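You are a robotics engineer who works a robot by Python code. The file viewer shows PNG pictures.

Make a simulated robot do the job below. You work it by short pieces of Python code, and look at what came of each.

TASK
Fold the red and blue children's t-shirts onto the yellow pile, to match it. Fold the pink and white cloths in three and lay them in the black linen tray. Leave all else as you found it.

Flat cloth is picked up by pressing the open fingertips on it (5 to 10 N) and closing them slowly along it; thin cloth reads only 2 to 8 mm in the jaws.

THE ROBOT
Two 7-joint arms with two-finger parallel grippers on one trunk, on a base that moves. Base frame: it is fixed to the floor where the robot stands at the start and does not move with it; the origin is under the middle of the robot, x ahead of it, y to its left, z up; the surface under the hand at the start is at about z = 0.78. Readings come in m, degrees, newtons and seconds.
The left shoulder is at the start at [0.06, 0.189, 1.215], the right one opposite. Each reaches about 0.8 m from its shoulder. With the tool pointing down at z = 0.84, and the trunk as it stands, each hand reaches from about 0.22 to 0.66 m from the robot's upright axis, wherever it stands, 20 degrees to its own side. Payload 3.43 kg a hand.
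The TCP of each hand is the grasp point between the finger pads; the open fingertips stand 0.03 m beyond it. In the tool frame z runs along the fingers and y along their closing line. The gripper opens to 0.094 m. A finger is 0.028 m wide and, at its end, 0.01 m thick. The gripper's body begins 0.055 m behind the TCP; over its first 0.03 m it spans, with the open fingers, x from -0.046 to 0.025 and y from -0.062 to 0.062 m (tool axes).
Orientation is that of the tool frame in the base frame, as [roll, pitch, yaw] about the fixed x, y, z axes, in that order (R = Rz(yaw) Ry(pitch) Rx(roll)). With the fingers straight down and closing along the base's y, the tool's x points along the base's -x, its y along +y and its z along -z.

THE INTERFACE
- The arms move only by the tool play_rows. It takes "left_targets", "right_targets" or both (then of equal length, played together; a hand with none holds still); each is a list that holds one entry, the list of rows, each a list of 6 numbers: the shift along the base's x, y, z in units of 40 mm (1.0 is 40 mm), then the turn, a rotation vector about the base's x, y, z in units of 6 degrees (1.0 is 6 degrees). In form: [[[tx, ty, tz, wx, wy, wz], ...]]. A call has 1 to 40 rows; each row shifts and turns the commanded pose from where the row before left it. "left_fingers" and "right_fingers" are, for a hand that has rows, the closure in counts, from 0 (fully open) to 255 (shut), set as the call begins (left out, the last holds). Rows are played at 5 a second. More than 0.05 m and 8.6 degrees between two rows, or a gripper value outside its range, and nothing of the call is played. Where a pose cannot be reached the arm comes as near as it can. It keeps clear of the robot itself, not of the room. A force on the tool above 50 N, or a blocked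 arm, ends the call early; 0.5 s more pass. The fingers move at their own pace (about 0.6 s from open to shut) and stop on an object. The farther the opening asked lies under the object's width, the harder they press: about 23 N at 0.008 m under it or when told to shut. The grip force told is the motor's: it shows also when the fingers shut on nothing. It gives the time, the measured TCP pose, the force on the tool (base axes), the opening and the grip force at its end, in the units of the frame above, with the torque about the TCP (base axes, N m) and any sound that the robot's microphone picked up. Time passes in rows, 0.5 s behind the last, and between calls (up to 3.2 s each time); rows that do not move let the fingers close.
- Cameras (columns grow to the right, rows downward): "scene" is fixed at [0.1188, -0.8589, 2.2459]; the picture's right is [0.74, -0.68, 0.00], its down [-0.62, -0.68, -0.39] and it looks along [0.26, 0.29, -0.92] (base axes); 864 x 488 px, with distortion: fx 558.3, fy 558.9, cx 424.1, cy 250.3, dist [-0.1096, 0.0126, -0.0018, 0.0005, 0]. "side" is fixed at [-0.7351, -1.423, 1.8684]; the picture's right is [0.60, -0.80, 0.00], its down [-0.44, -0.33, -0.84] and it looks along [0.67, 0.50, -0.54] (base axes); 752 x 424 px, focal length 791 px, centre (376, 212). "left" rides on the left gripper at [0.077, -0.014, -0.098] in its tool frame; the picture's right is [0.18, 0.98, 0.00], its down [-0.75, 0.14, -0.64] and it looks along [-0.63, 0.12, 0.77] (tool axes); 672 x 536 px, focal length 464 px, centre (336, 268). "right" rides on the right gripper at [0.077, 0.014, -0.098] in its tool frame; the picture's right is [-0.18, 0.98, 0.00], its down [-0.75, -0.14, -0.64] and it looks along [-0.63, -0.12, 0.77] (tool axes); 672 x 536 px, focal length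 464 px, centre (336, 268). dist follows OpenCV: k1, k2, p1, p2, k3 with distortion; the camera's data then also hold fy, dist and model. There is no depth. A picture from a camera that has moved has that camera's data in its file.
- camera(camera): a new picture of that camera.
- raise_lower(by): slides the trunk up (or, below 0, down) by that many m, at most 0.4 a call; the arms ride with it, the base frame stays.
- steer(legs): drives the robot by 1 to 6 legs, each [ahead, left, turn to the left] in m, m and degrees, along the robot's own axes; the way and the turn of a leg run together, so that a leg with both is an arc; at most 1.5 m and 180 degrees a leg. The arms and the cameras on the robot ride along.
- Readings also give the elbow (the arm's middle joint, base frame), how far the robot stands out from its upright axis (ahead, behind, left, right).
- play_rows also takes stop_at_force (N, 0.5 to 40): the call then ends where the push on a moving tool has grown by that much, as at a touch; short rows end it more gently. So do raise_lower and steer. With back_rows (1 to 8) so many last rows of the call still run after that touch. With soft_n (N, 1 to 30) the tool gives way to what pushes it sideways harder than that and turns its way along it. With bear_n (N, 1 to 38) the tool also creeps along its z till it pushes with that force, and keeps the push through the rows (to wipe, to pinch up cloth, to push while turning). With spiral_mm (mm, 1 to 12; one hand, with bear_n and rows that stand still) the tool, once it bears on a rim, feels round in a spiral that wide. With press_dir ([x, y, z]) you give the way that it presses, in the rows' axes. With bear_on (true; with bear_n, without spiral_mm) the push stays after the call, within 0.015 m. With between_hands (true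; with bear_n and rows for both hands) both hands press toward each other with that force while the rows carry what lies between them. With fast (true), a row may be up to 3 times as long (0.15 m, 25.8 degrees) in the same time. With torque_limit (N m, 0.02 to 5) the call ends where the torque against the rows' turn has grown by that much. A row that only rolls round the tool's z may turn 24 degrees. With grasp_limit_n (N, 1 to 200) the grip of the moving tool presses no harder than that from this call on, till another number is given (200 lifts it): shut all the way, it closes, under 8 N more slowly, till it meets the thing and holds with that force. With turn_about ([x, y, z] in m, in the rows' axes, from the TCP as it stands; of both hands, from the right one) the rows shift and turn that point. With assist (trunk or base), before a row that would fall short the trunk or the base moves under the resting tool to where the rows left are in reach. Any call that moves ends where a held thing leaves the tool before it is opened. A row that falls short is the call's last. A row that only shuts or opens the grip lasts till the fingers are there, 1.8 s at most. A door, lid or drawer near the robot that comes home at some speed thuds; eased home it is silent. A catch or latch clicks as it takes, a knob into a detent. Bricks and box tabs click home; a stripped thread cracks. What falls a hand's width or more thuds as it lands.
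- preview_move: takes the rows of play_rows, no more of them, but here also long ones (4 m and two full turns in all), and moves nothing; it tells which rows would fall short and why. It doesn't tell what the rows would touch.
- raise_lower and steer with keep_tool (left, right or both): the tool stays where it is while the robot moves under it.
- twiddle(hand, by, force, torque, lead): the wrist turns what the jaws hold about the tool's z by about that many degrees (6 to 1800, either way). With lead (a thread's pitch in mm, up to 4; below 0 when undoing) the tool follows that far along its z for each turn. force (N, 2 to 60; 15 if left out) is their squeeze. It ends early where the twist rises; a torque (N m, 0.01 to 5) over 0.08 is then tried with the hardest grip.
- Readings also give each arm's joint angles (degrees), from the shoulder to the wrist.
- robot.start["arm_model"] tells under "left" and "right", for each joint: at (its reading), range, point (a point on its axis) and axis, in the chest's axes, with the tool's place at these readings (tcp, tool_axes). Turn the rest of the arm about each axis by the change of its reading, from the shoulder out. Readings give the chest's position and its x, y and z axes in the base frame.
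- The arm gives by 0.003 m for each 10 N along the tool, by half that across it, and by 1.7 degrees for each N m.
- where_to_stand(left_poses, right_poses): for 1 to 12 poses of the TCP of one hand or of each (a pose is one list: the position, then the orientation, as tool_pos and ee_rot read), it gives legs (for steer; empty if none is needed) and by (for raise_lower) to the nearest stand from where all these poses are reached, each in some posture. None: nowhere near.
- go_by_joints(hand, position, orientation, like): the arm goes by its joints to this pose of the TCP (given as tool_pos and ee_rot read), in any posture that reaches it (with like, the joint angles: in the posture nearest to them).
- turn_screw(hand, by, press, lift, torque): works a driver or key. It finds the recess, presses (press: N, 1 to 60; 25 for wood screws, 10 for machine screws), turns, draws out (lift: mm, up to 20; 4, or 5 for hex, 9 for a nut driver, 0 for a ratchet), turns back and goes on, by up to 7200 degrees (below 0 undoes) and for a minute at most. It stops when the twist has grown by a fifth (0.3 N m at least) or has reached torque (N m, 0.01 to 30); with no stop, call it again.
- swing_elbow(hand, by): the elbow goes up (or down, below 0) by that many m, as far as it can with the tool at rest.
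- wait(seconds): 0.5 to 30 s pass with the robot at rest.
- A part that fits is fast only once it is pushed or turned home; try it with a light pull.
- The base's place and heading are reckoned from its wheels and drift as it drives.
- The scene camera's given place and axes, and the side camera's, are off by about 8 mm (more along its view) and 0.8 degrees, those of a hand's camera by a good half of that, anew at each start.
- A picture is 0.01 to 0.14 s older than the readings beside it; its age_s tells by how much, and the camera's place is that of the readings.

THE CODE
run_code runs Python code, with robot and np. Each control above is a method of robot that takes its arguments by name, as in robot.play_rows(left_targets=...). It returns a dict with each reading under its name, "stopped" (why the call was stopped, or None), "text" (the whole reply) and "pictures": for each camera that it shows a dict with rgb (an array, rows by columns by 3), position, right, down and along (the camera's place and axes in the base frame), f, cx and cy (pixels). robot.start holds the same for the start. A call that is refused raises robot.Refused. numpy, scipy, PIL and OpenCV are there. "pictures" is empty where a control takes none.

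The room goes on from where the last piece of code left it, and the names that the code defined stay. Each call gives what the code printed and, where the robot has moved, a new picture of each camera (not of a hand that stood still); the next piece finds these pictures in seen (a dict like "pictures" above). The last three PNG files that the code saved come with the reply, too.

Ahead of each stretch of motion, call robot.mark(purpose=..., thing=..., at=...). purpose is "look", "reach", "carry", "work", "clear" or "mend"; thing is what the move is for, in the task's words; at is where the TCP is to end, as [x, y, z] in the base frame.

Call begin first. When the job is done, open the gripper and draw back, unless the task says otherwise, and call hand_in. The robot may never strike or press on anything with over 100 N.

Request:
begin()

```text
The code runs in /workdir/runs/start0.
time_s: 0.0
left_tool_pos: [0.4302, 0.0965, 0.9994]
left_ee_rot: [-180.0, -0.6, 179.9]
left_force: [0.0, 0.0, 0.0]
left_torque: [0.0, 0.0, 0.0]
left_gripper_width: 0.094
left_grip_force: 0.1
left_joint angles: [-13.9, 29.8, 20.8, 101.2, 0.3, 28.8, 13.5]
left_elbow: [0.277, 0.135, 1.4269]
right_tool_pos: [0.3147, -0.2713, 1.0408]
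right_ee_rot: [-180.0, 0.3, -179.9]
right_force: [0.0, 0.0, 0.0]
right_torque: [0.0, 0.0, 0.0]
right_gripper_width: 0.094
right_grip_force: 0.1
right_joint angles: [18.0, -1.0, 38.5, 118.0, 0.2, 24.0, -18.3]
right_elbow: [0.1759, -0.226, 1.4789]
trunk travel left (down, up): [-0.787, 0.203]
robot x, y, heading: [0.0007, -0.0001, 0.1]
stands out: [0.48, 0.23, 0.27, 0.33]
chest position: [0.0017, -0.0005, 1.215]
chest axes: [[1.0, 0.0, -0.0013], [0.0, 1.0, 0.0005], [0.0013, -0.0005, 1.0]]
at 0 s; pictures: scene, right, left, side
```

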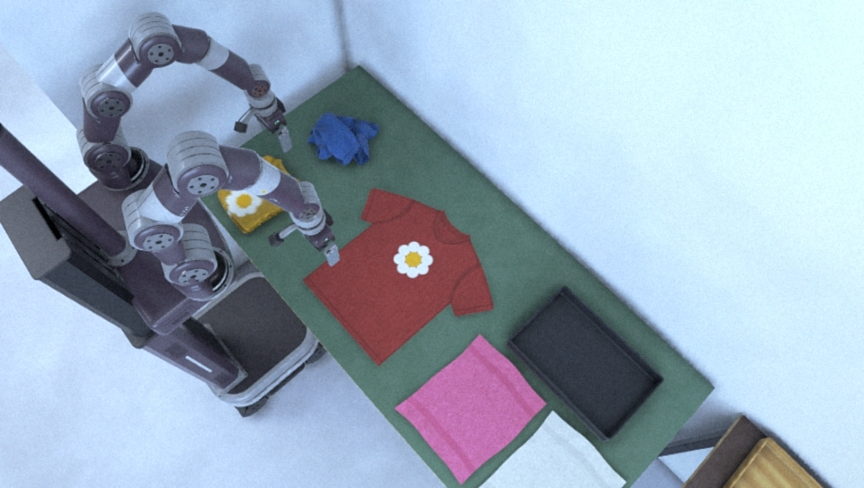

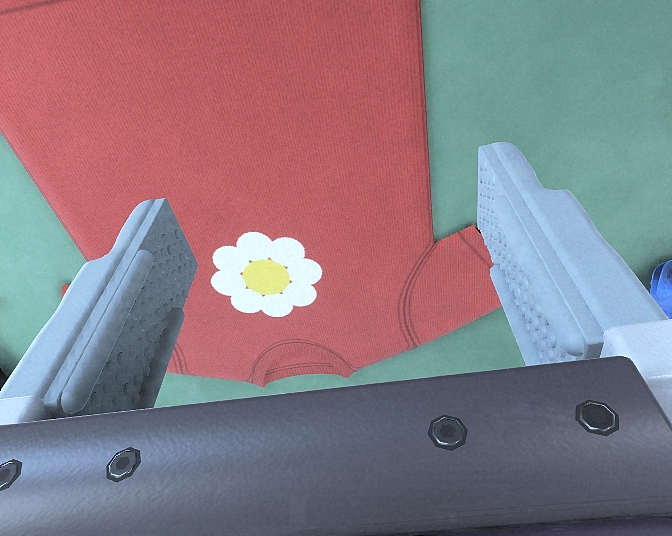

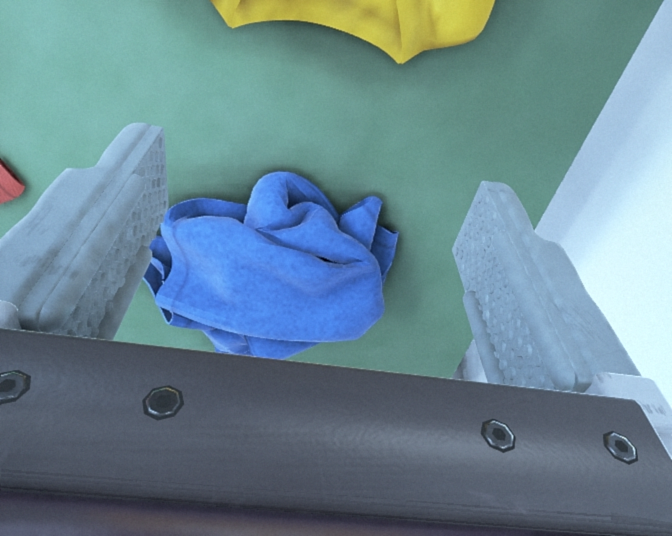

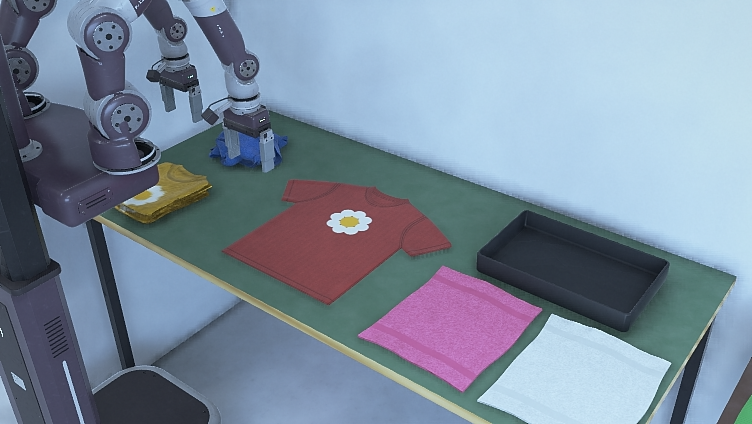

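```python
import cv2, numpy as np
from PIL import Image
S=robot.start
print(S.keys())
for k,p in S['pictures'].items():
    print(k,{a:(b if a!='rgb' else b.shape) for a,b in p.items()})
print(S['arm_model'])
def proj(p,P):
    P=np.asarray(P,float).reshape(-1,3)
    d=P-np.array(p['position'])
    x=d@np.array(p['right']);y=d@np.array(p['down']);z=d@np.array(p['along'])
    z=np.where(z<1e-3,1e-3,z)
    x=x/z;y=y/z
    if p.get('dist') is not None:
        k1,k2,p1,p2,k3=p['dist'];r2=x*x+y*y
        rad=1+k1*r2+k2*r2*r2+k3*r2**3
        x,y=x*rad+2*p1*x*y+p2*(r2+2*x*x),y*rad+p1*(r2+2*y*y)+2*p2*x*y
    return np.c_[p['cx']+p['f']*x,p['cy']+p.get('fy',p['f'])*y]
def ray(p,uv):
    uv=np.asarray(uv,float).reshape(-1,2)
    K=np.array([[p['f'],0,p['cx']],[0,p.get('fy',p['f']),p['cy']],[0,0,1]])
    D=np.array(p.get('dist') if p.get('dist') is not None else [0]*5,float)
    n=cv2.undistortPoints(uv.reshape(-1,1,2),K,D).reshape(-1,2)
    return n[:,:1]*np.array(p['right'])+n[:,1:]*np.array(p['down'])+np.array(p['along'])
def unproj(p,uv,z=0.78):
    r=ray(p,uv);o=np.array(p['position'])
    return o+r*((z-o[2])/r[:,2:3])
def ortho(p,x0,x1,y0,y1,z=0.78,res=0.001,grid=0.1):
    xs=np.arange(x1,x0,-res);ys=np.arange(y1,y0,-res)
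    X,Y=np.meshgrid(xs,ys,indexing='ij')
    uv=proj(p,np.c_[X.ravel(),Y.ravel(),np.full(X.size,z)]).astype(np.float32).reshape(len(xs),len(ys),2)
    im=cv2.remap(np.ascontiguousarray(p['rgb']),uv[...,0],uv[...,1],cv2.INTER_CUBIC)
    if grid:
        ov=im.copy()
        for x in np.arange(np.ceil(x0/grid)*grid,x1,grid):
            r=int(round((x1-x)/res));cv2.line(ov,(0,r),(im.shape[1],r),(255,255,0),1)
        for y in np.arange(np.ceil(y0/grid)*grid,y1,grid):
            c=int(round((y1-y)/res));cv2.line(ov,(c,0),(c,im.shape[0]),(255,255,0),1)
        im=cv2.addWeighted(im,0.7,ov,0.3,0)
        for x in np.arange(np.ceil(x0/grid)*grid,x1,grid):
            r=int(round((x1-x)/res));cv2.putText(im,'%.2f'%x,(2,r-2),0,0.4,(255,255,0),1)
        for y in np.arange(np.ceil(y0/grid)*grid,y1,grid):
            c=int(round((y1-y)/res));cv2.putText(im,'%.2f'%y,(c+2,12),0,0.4,(255,255,0),1)
    return im
def save(im,n): Image.fromarray(im).save(n)
P0=S['pictures']
save(ortho(P0['scene'],0.0,0.9,-1.4,0.45,res=0.00125),'o_scene.png')
save(ortho(P0['side'],0.0,0.9,-1.4,0.45,res=0.00125),'o_side.png')
```

```text
dict_keys(['stopped', 'text', 'time_s', 'left_tool_pos', 'left_ee_rot', 'left_force', 'left_torque', 'left_gripper_width', 'left_grip_force', 'left_joint angles', 'left_elbow', 'right_tool_pos', 'right_ee_rot', 'right_force', 'right_torque', 'right_gripper_width', 'right_grip_force', 'right_joint angles', 'right_elbow', 'trunk travel left (down, up)', 'robot x, y, heading', 'stands out', 'chest position', 'chest axes', 'pictures', 'arm_model'])
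scene {'position': array([ 0.1188, -0.8589,  2.2459]), 'right': array([ 0.7368, -0.6761,  0.    ]), 'down': array([-0.6228, -0.6787, -0.3892]), 'along': array([ 0.2631,  0.2867, -0.9212]), 'f': 558.3, 'cx': 424.1, 'cy': 250.3, 'fy': 558.9, 'dist': array([-0.1096,  0.0126, -0.0018,  0.0005,  0.    ]), 'model': 'radial', 'age_s': 0.089, 'rgb': (488, 864, 3)}
right {'position': array([ 0.2382, -0.2566,  1.1377]), 'right': array([ 1.821e-01,  9.833e-01, -6.000e-04]), 'down': array([ 0.7516, -0.1387,  0.6448]), 'along': array([ 0.6339, -0.1179, -0.7644]), 'f': 464.0, 'cx': 336.0, 'cy': 268.0, 'age_s': 0.043, 'rgb': (536, 672, 3)}
left {'position': array([0.3552, 0.0821, 1.0978]), 'right': array([-0.182 ,  0.9833,  0.0023]), 'down': array([0.7625, 0.1397, 0.6318]), 'along': array([ 0.6209,  0.1167, -0.7752]), 'f': 464.0, 'cx': 336.0, 'cy': 268.0, 'age_s': 0.025, 'rgb': (536, 672, 3)}
side {'position': array([-0.7351, -1.423 ,  1.8684]), 'right': array([ 0.5977, -0.8017,  0.    ]), 'down': array([-0.4367, -0.3256, -0.8387]), 'along': array([ 0.6723,  0.5013, -0.5447]), 'f': 791.2, 'cx': 376.0, 'cy': 212.0, 'age_s': 0.066, 'rgb': (424, 752, 3)}
{'left': {'at': [-13.91, 29.79, 20.78, 101.18, 0.3, 28.76, 13.54], 'range': [[-129.0, 129.0], [-18.0, 155.0], [-26.0, 95.0], [2.0, 147.0], [-164.0, 164.0], [-115.0, 55.0], [-172.0, 172.0]], 'point': [[0.0585, 0.1894, -0.0996], [0.0584, 0.1895, 0.0004], [0.1348, 0.1706, 0.1383], [0.2751, 0.1358, 0.2125], [0.3446, 0.1186, 0.1528], [0.4293, 0.0976, -0.0091], [0.4287, 0.0975, -0.0791]], 'axis': [[-0.0013, 0.0005, 1.0], [0.2404, 0.9707, -0.0002], [0.2404, 0.9707, -0.0002], [0.2404, 0.9707, -0.0002], [-0.4605, 0.1142, 0.8803], [0.236, 0.9718, -0.0026], [0.0082, 0.0007, 1.0]], 'slides': [False, False, False, False, False, False, False], 'tcp': [0.4276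, 0.0974, -0.2141], 'tool_axes': [[-1.0, 0.0019, 0.0082], [0.0019, 1.0, -0.0008], [-0.0082, -0.0007, -1.0]]}, 'right': {'at': [18.0, -0.96, 38.55, 118.01, 0.16, 23.98, -18.27], 'range': [[-129.0, 129.0], [-18.0, 155.0], [-26.0, 95.0], [2.0, 147.0], [-164.0, 164.0], [-115.0, 55.0], [-172.0, 172.0]], 'point': [[0.0585, -0.1883, -0.0994], [0.0584, -0.1882, 0.0006], [0.0556, -0.1873, 0.1593], [0.1737, -0.2257, 0.2641], [0.2379, -0.2465, 0.1998], [0.3104, -0.2701, 0.0324], [0.311, -0.2702, -0.0376]], 'axis': [[0.0013, -0.0005, -1.0], [0.309, 0.9511, -0.0001], [0.309, 0.9511, -0.0001], [0.309, 0.9511, -0.0001], [0.3942, -0.1281, -0.91], [0.3113, 0.9503, 0.001], [0.0087, -0.0018, -1.0]], 'slides': [False, False, False, False, False, False, False], 'tcp': [0.3122, -0.2704, -0.1726], 'tool_axes': [[-1.0, -0.0024, -0.0087], [-0.0023, 1.0, -0.0018], [0.0087, -0.0018, -1.0]]}}
at 0 s; pictures: o_scene.png, o_side.png
```

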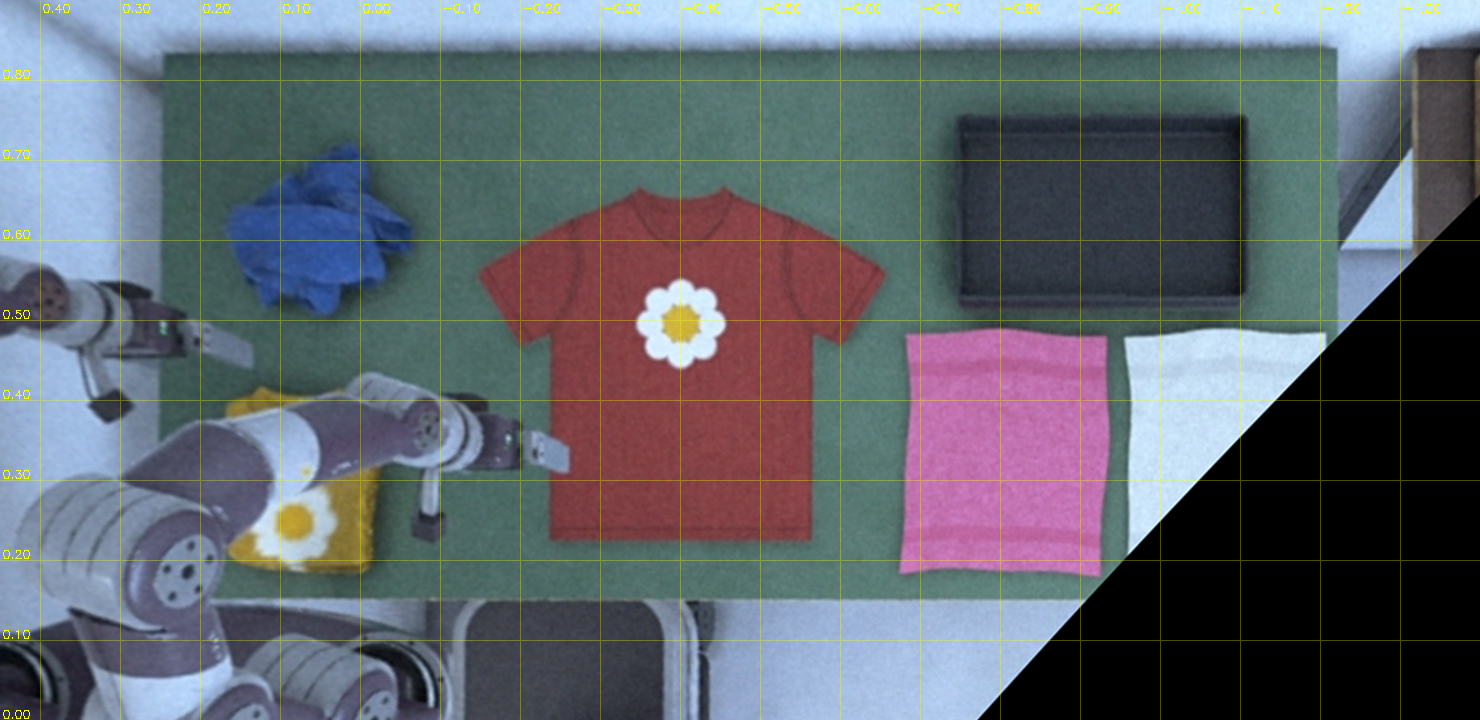

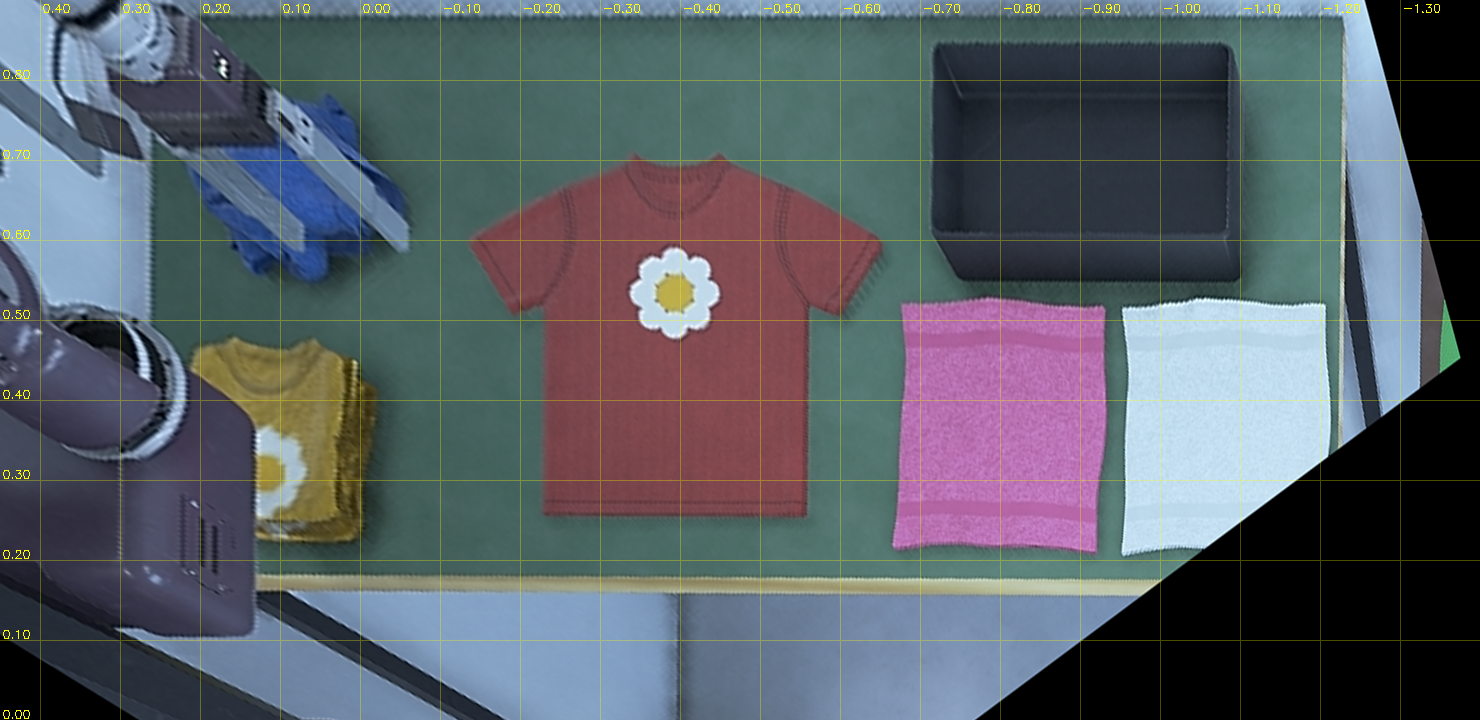

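```python
a=ortho(P0['right'],0.15,0.85,-0.7,0.25,res=0.00125);b=ortho(P0['left'],0.15,0.85,-0.3,0.35,res=0.00125)
save(np.hstack([b,a]),'o_h.png')
def crop(p,u0,u1,v0,v1,s=5): return cv2.resize(p['rgb'][v0:v1,u0:u1],None,fx=s,fy=s,interpolation=cv2.INTER_CUBIC)
save(crop(P0['side'],100,310,115,235,6),'c1.png')
save(crop(P0['scene'],200,400,95,245,6),'c2.png')
```

```text
at 0 s; pictures: o_h.png, c1.png, c2.png
```

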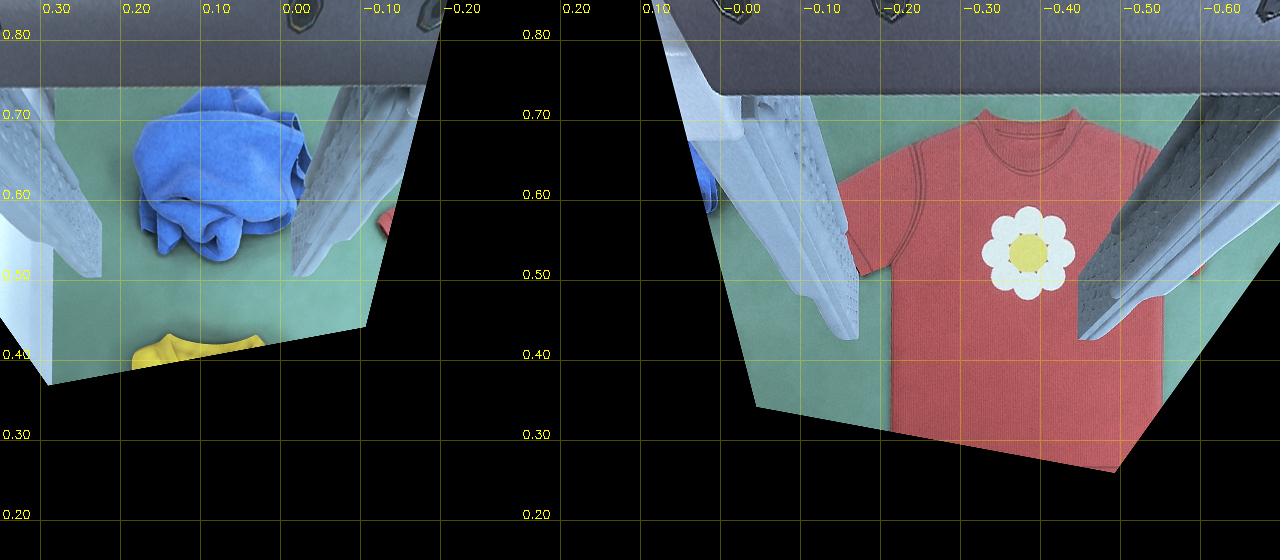

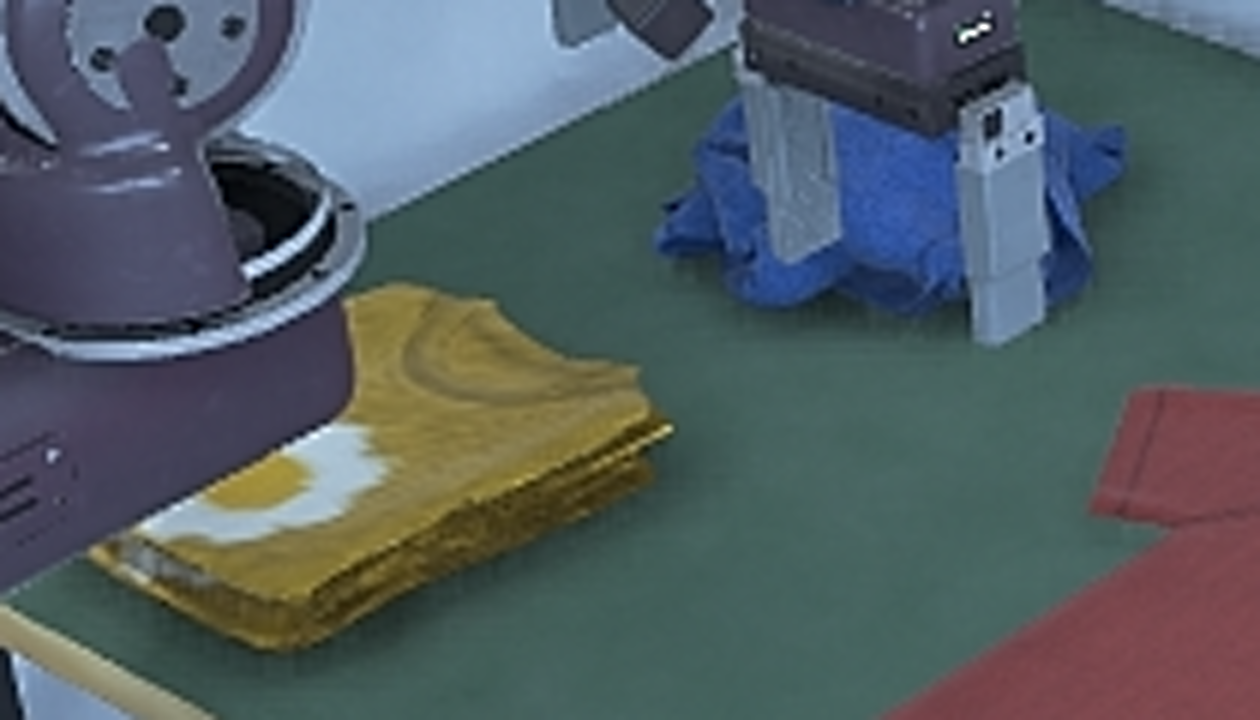

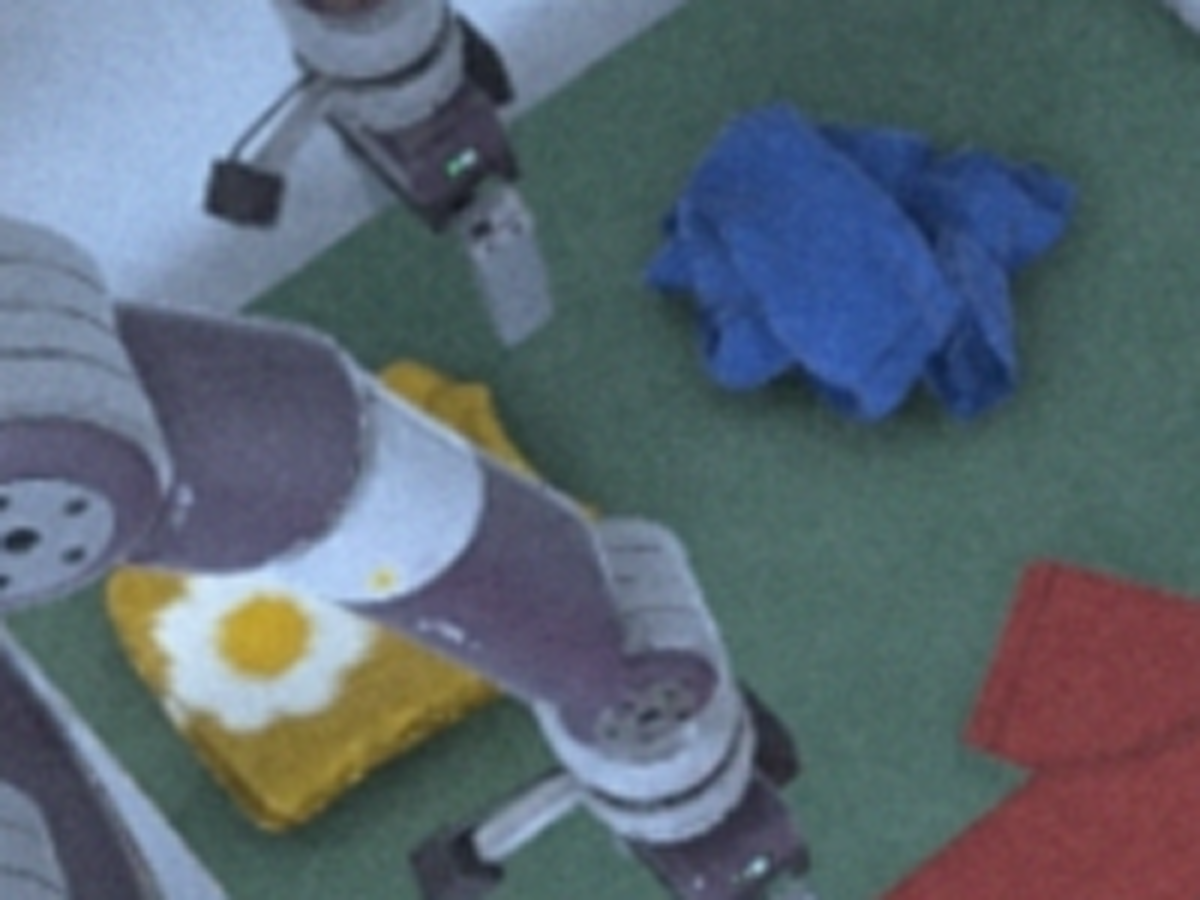

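```python
import time
def gcrop(p,u0,u1,v0,v1,s=4,g=20):
    im=cv2.resize(p['rgb'][v0:v1,u0:u1],None,fx=s,fy=s,interpolation=cv2.INTER_CUBIC).copy()
    for u in range((u0//g+1)*g,u1,g):
        c=int((u-u0+0.5)*s);cv2.line(im,(c,0),(c,8),(255,255,0),1);cv2.putText(im,str(u),(c-12,20),0,0.4,(255,255,0),1)
    for v in range((v0//g+1)*g,v1,g):
        r=int((v-v0+0.5)*s);cv2.line(im,(0,r),(8,r),(255,255,0),1);cv2.putText(im,str(v),(10,r+4),0,0.4,(255,255,0),1)
    return im
save(gcrop(P0['scene'],230,510,110,380,4),'c1.png')
save(gcrop(P0['side'],140,470,80,320,4),'c2.png')
```

```text
at 0 s; pictures: c1.png, c2.png
```

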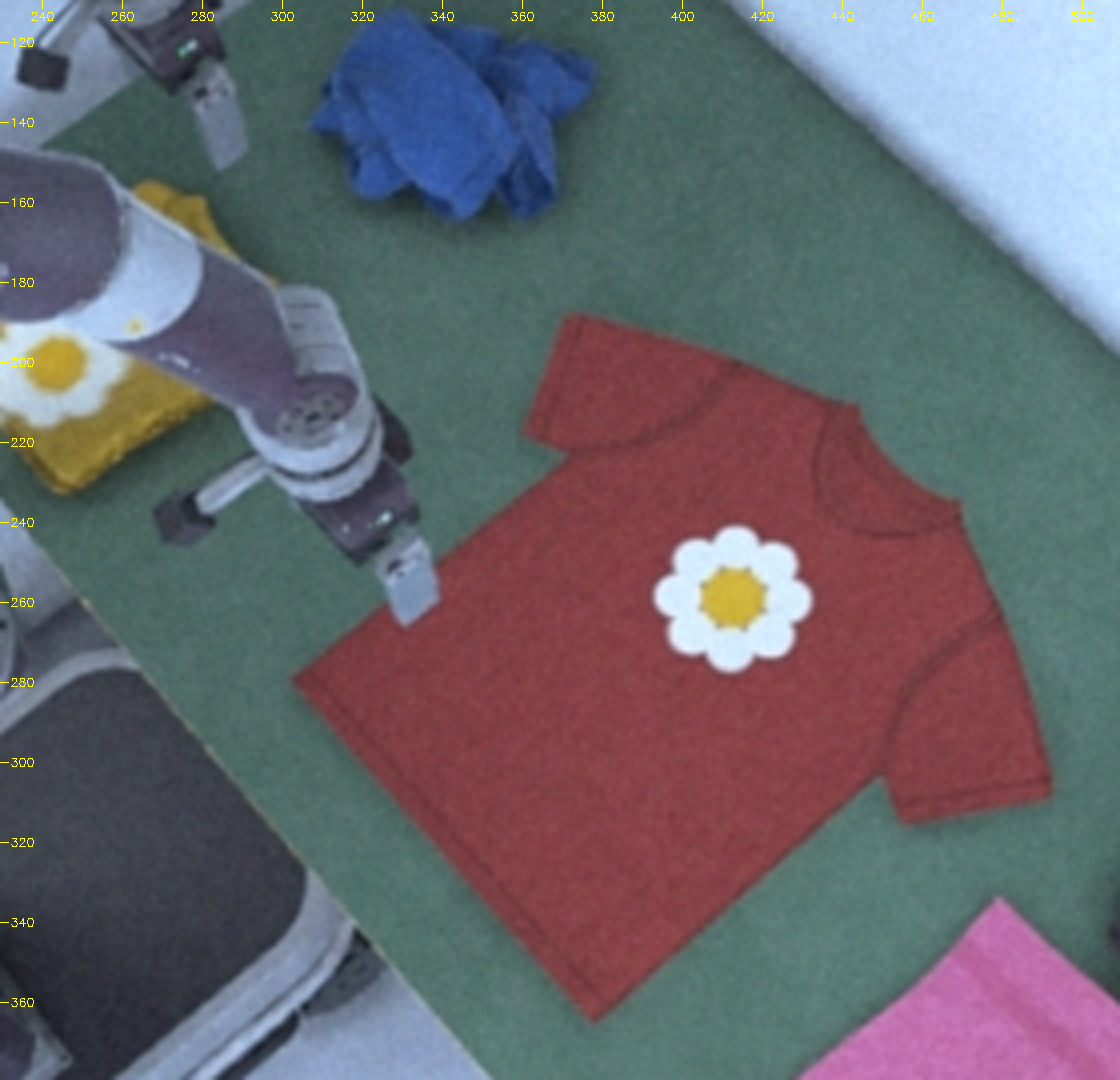

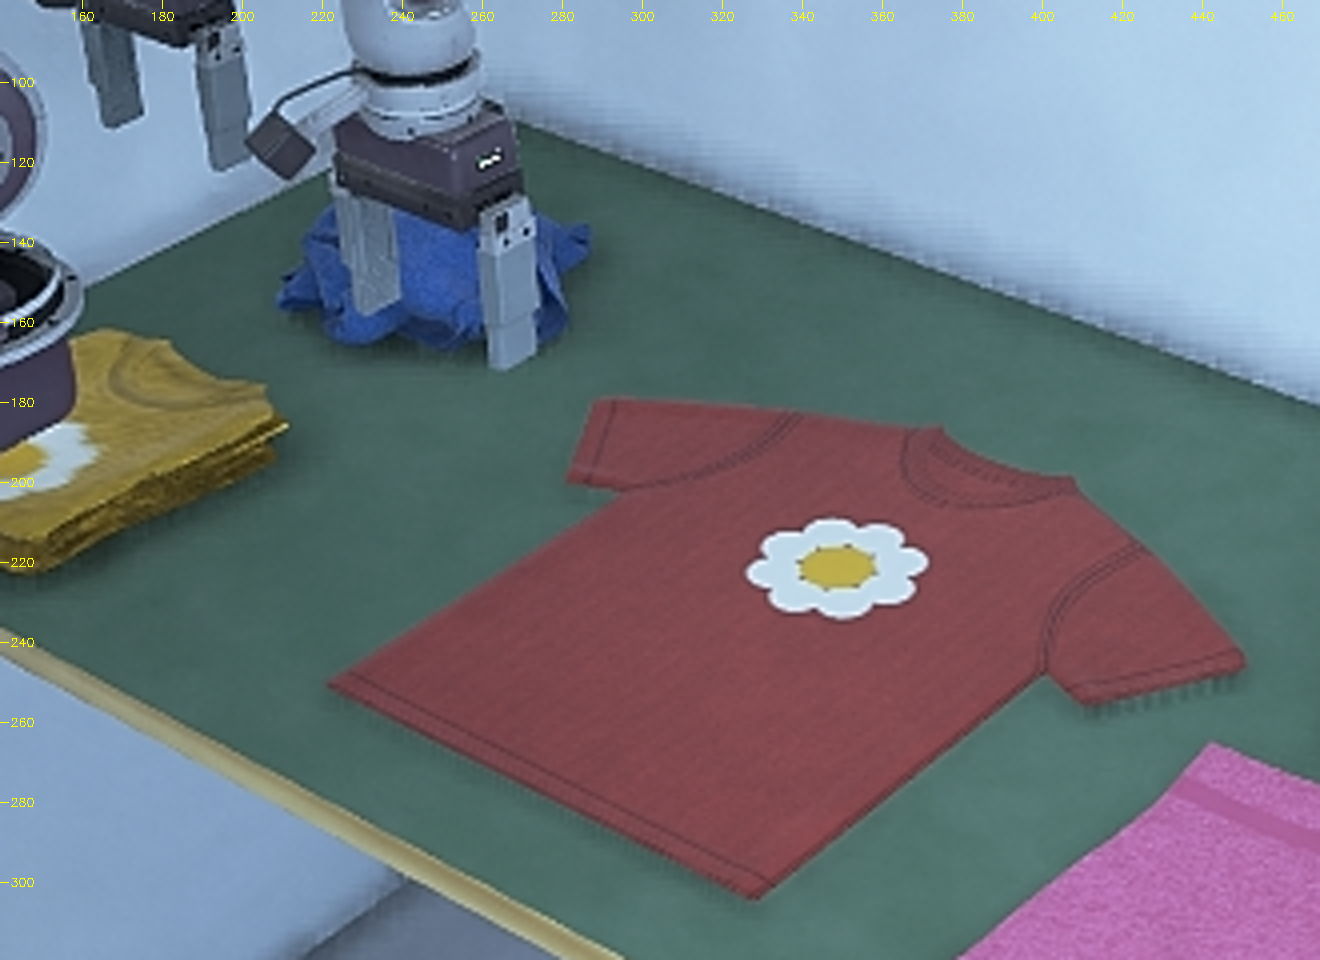

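```python
from scipy.spatial.transform import Rotation as Rot
from scipy.optimize import least_squares
def c2p(X,Y,u0,v0,s=4): return (u0+(X+0.5)/s-0.5,v0+(Y+0.5)/s-0.5)
sc=dict(fl=(733,598),hemL=(292,679),hemR=(594,1024),apL=(567,455),apR=(882,773),sLl=(524,434),sLu=(566,313),sRl=(903,825),sRu=(1053,796),nL=(858,404),nR=(961,499))
sd=dict(fl=(838,567),hemL=(327,686),hemR=(756,899),apL=(620,493),apR=(1046,672),sLl=(566,482),sLu=(594,399),sRl=(1086,705),sRu=(1247,664),nL=(942,426),nR=(1074,476))
obs=[('scene',k,c2p(*v,230,110)) for k,v in sc.items()]+[('side',k,c2p(*v,140,80)) for k,v in sd.items()]
obs+=[('right',k,v) for k,v in dict(fl=(266.5,277),apL=(436,242),sLl=(475,224),nL=(350,377),nR=(265,387)).items()]
obs+=[('left','sLl',(0,203)),] [:0]
extra=dict(pk1=((479,334),(442.5,265)),pk2=((395,408),(358.5,336)),pk3=((461.5,485),(463,392)),pk4=((546.5,403),(543,308.5)),w1=((553,410),(552,313.5)),w2=((626.5,482),(671,363)))
for k,(a,b) in extra.items(): obs+=[('scene',k,a),('side',k,b)]
def tipw(h,sy):
    R=Rot.from_euler('xyz',S[h+'_ee_rot'],degrees=True).as_matrix()
    return np.array(S[h+'_tool_pos'])+R@np.array([0,sy*0.053,0.03])
fixed=[('side',tipw('right',-1),c2p(513,363,140,80)),('side',tipw('right',1),c2p(376,307,140,80)),('side',tipw('left',-1),c2p(232,165,140,80)),('side',tipw('left',1),c2p(123,123,140,80)),
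('scene',tipw('right',-1),c2p(421,614,230,110)),('scene',tipw('left',-1),c2p(234,160,230,110))]
names=sorted({k for _,k,_ in obs});cams=['scene','side','right']
def corr(p,v):
    q=dict(p);R=Rot.from_rotvec(v[3:]).as_matrix()
    q['position']=np.array(p['position'])+v[:3]
    for a in('right','down','along'): q[a]=R@np.array(p[a])
    return q
def res(x,zfix=None):
    C={c:corr(P0[c],x[6*i:6*i+6]) for i,c in enumerate(cams)}
    z=x[18];pts=x[19:].reshape(-1,2);r=[]
    for c,k,uv in obs: r+=list((proj(C[c],[*pts[names.index(k)],z])[0]-uv)/(0.7 if c!='right' else 1.5))
    for c,Pw,uv in fixed: r+=list((proj(C[c],Pw)[0]-uv)/1.5)
    for i,c in enumerate(cams):
        f=0.55 if c=='right' else 1
        r+=list(x[6*i:6*i+3]/(0.008*f))+list(x[6*i+3:6*i+6]/np.radians(0.8*f))
    r.append((z-0.785)/0.015 if zfix is None else (z-zfix)/0.001)
    return np.array(r)
x0=np.r_[np.zeros(18),0.785,np.array([unproj(P0['scene'],[uv for c,k,uv in obs if k==n and c=='scene'][0])[0,:2] for n in names]).ravel()]
sol=least_squares(res,x0);x=sol.x
print(np.round(x[:18].reshape(3,6)*[1000,1000,1000,57.3,57.3,57.3],2),x[18],sol.cost)
for n,p in zip(names,x[19:].reshape(-1,2)): print(n,np.round(p,4))
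print(np.round(sol.fun,1))
CC={c:x[6*i:6*i+6] for i,c in enumerate(cams)}
```

```text
[[ 1.5   3.31  7.66  0.69 -0.84  0.24]
 [ 8.03 -0.74 -1.18  0.42  0.21  0.71]
 [-3.6   3.76 -2.83  0.18  0.32  0.07]] 0.7849863874257198 12.128744211206994
apL [ 0.5063 -0.2069]
apR [ 0.5088 -0.5415]
fl [ 0.5205 -0.3747]
hemL [ 0.2464 -0.2112]
hemR [ 0.2471 -0.5403]
nL [ 0.6946 -0.3203]
nR [ 0.6959 -0.4277]
pk1 [ 0.5073 -0.6583]
pk2 [ 0.2071 -0.6536]
pk3 [ 0.2033 -0.9056]
pk4 [ 0.5071 -0.9114]
sLl [ 0.4934 -0.1712]
sLu [ 0.5827 -0.1133]
sRl [ 0.4948 -0.5791]
sRu [ 0.5851 -0.6326]
w1 [ 0.5051 -0.9344]
w2 [ 0.5099 -1.1859]
[ 0.3  0.3 -0.3  0.6 -0.2  0.1  0.2  0.1  0.   0.2 -0.3 -0.1 -0.3 -0.
  0.7  0.1  0.  -0.2  0.5 -0.   0.2  0.2  0.   0.5  0.2 -0.9  0.1 -0.1
  0.4 -0.5 -0.1 -0.3  0.3  0.2  0.3 -0.  -0.6  0.   0.   0.3 -0.7 -0.4
 -0.4 -0.3  0.5  0.   0.2 -0.6  0.   0.1 -0.4 -0.1 -0.2  0.2  0.4 -0.5
 -0.3  0.8 -0.2  0.1  0.2 -0.1 -0.7 -0.1  0.5 -0.1  0.8 -0.1 -0.6  0.4
 -0.1 -0.   0.1 -0.  -0.4 -0.1  0.3 -0.   0.7 -0.5  0.7 -0.5 -0.5  1.2
 -0.7  0.9 -0.2 -1.4 -0.9  0.3  0.2  0.4  1.   0.9 -1.   0.3  1.  -0.1
 -0.1  0.5  0.3  0.9 -0.8  0.9 -0.6  0.4  0.7  0.2 -0. ]
at 0 s; pictures: none, as the robot has not moved
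```

```python
def cam(name,p=None):
    if p is None:
        p=robot.camera(camera=name)['pictures'][name]
    return corr(p,CC[name]) if name in('scene','side') else p
ZT=0.782
save(ortho(cam('scene',P0['scene']),0.0,0.9,-1.3,0.45,z=0.784,res=0.00125),'o_scene.png')
save(ortho(cam('side',P0['side']),0.0,0.9,-1.3,0.45,z=0.784,res=0.00125),'o_side.png')
AM=S['arm_model']
def fk(h,q,chest):
    m=AM[h];T=np.eye(4);pts=[]
    for i in range(7):
        a=np.array(m['axis'][i]);a=a/np.linalg.norm(a);p=np.array(m['point'][i])
        pts.append(T[:3,:3]@p+T[:3,3]+chest)
        R=Rot.from_rotvec(a*np.radians(q[i]-m['at'][i])).as_matrix()
        Ti=np.eye(4);Ti[:3,:3]=R;Ti[:3,3]=p-R@p;T=T@Ti
    tcp=T[:3,:3]@np.array(m['tcp'])+T[:3,3]+chest
    return tcp,T[:3,:3]@np.array(m['tool_axes']).T,np.array(pts)
for h in('left','right'):
    t,R,pts=fk(h,S[h+'_joint angles'],np.array(S['chest position']));print(t,S[h+'_tool_pos']);print(np.round(R,3));print(np.round(pts,3))
print(robot.preview_move(left_targets=[[[0,0,-1,0,0,0]]])['text'])
save(cv2.resize(P0['side']['rgb'][:, :300],None,fx=3,fy=3,interpolation=cv2.INTER_CUBIC),'c1.png')
```

```text
[0.42887657 0.09707243 1.00067478] [0.4302, 0.0965, 0.9994]
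[[-1.     0.002 -0.01 ]
 [ 0.002  1.    -0.   ]
 [ 0.01  -0.    -1.   ]]
[[0.06  0.189 1.115]
 [0.06  0.189 1.215]
 [0.137 0.17  1.353]
 [0.277 0.135 1.427]
 [0.346 0.118 1.368]
 [0.431 0.097 1.206]
 [0.43  0.097 1.136]]
[ 0.31431274 -0.27097264  1.04284685] [0.3147, -0.2713, 1.0408]
[[-1.    -0.002  0.01 ]
 [-0.002  1.    -0.002]
 [-0.01  -0.002 -1.   ]]
[[ 0.06  -0.189  1.116]
 [ 0.06  -0.189  1.216]
 [ 0.057 -0.188  1.374]
 [ 0.175 -0.226  1.479]
 [ 0.239 -0.247  1.415]
 [ 0.312 -0.271  1.248]
 [ 0.313 -0.271  1.178]]
every row is in reach
at 0 s; pictures: scene, side, o_scene.png, o_side.png, c1.png
```

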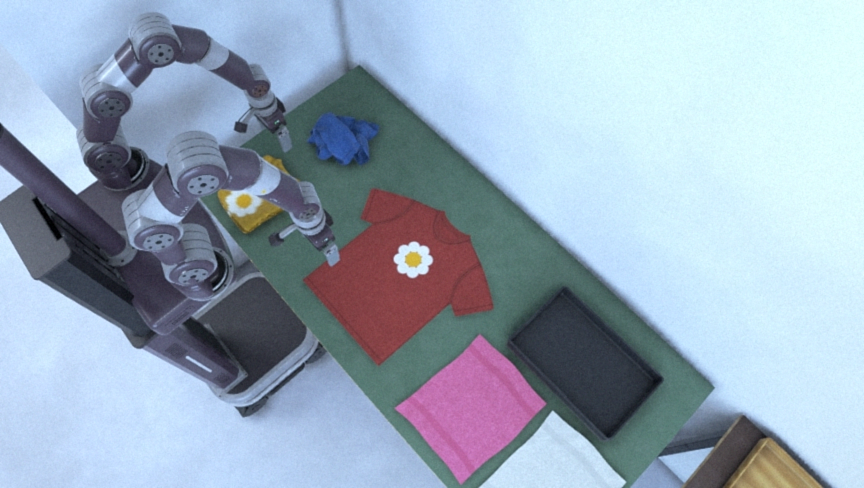

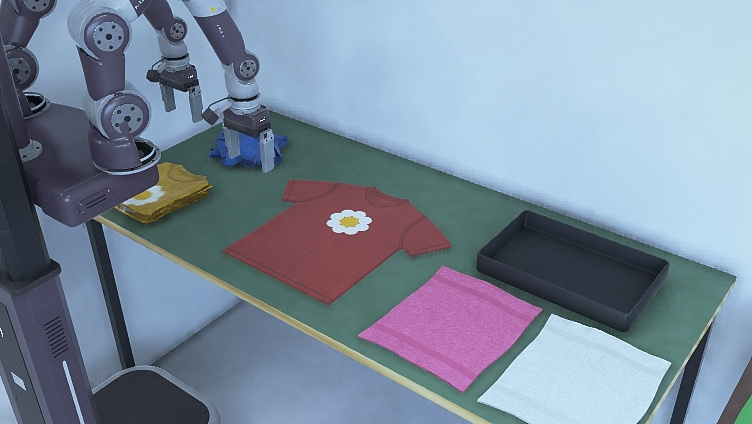

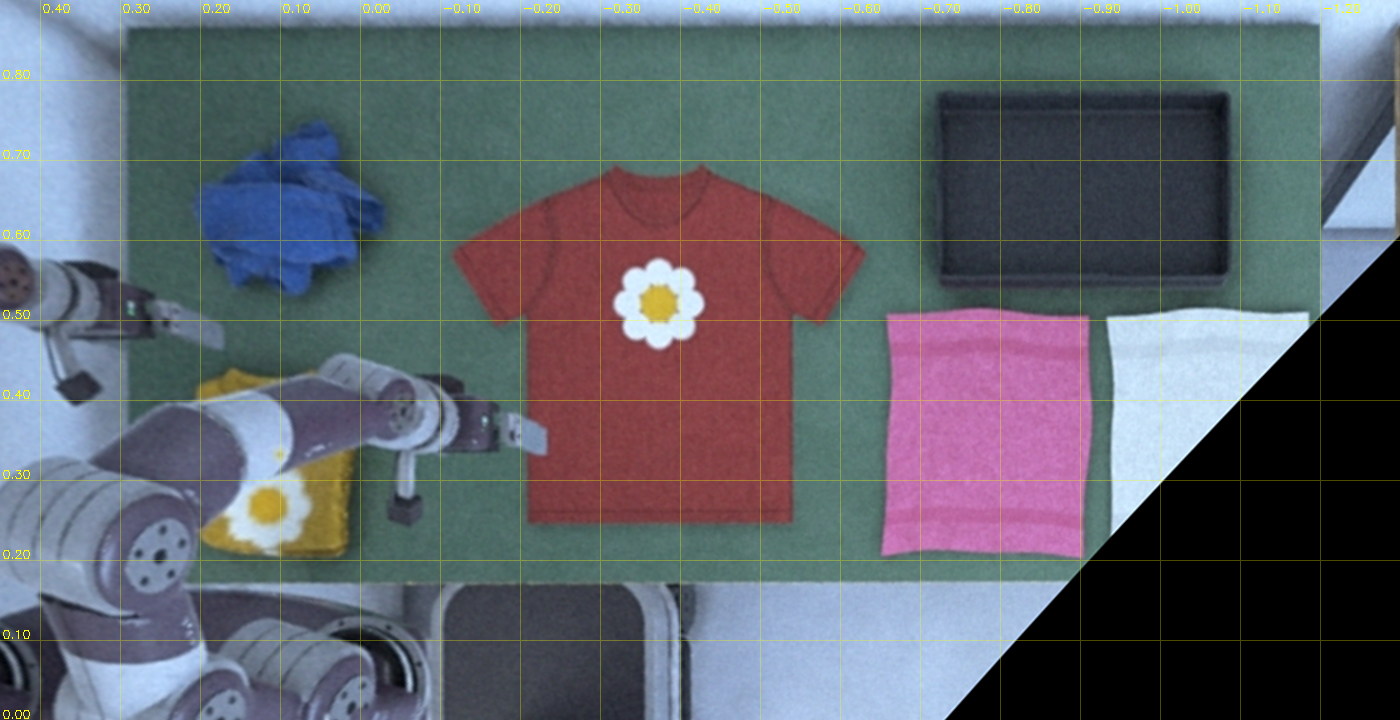

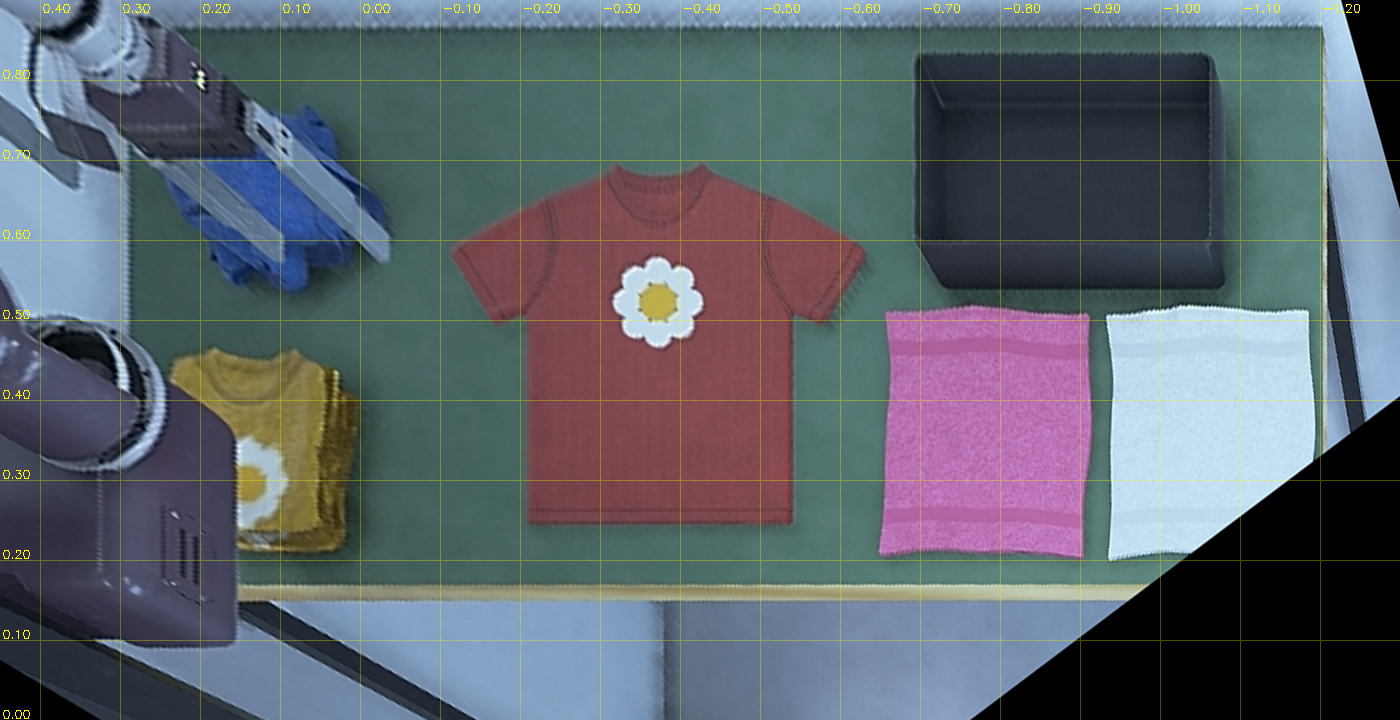

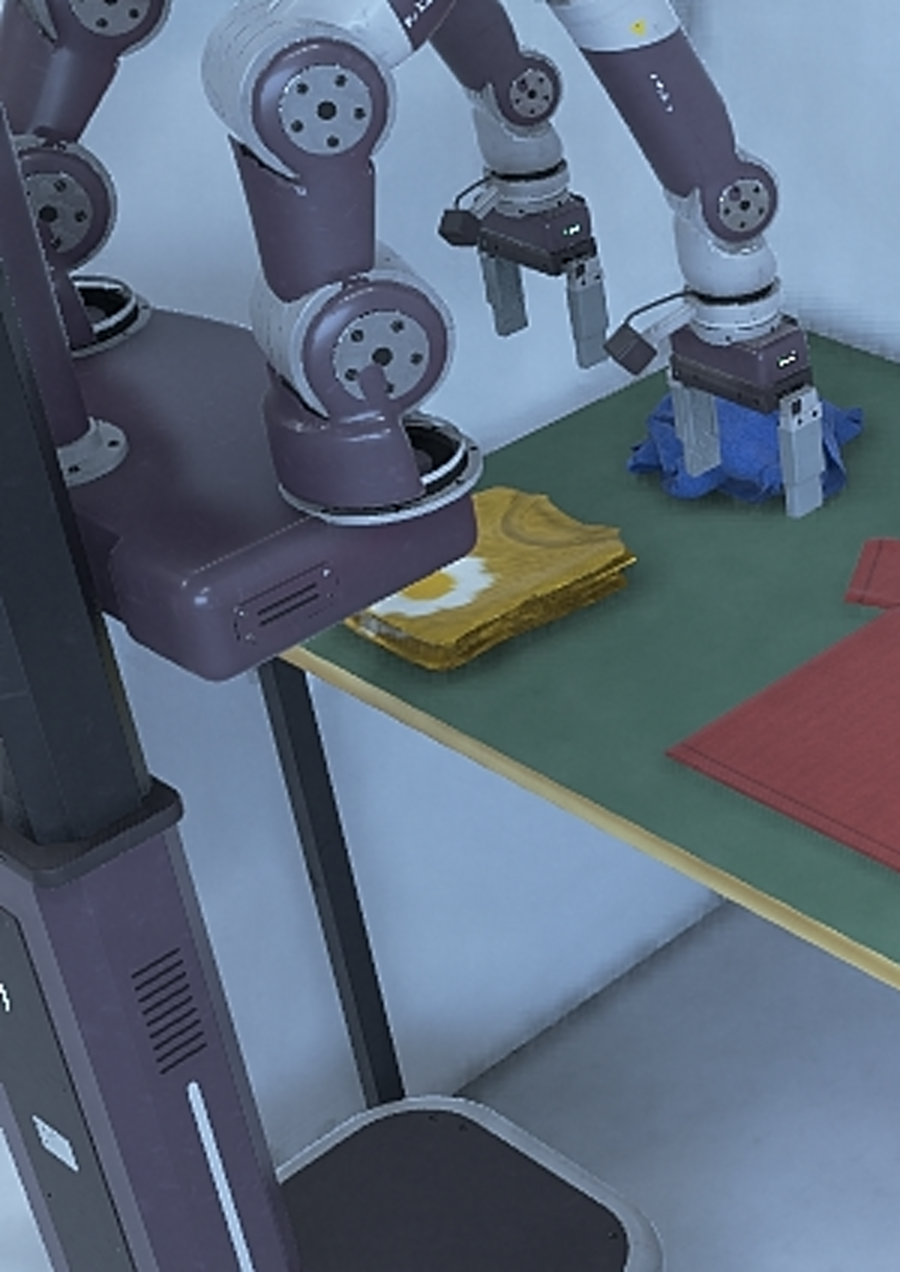

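```python
save(gcrop(P0['left'],130,420,150,370,5),'c1.png')
save(gcrop(P0['right'],220,520,200,400,5),'c2.png')
ims=[robot.camera(camera='side')['pictures']['side']['rgb'].astype(float) for i in range(4)]
m=dict(P0['side']);m['rgb']=np.mean(ims,0).astype(np.uint8)
save(gcrop(m,300,470,180,315,8),'c3.png')
```

```text
at 0 s; pictures: c1.png, c2.png, c3.png
```

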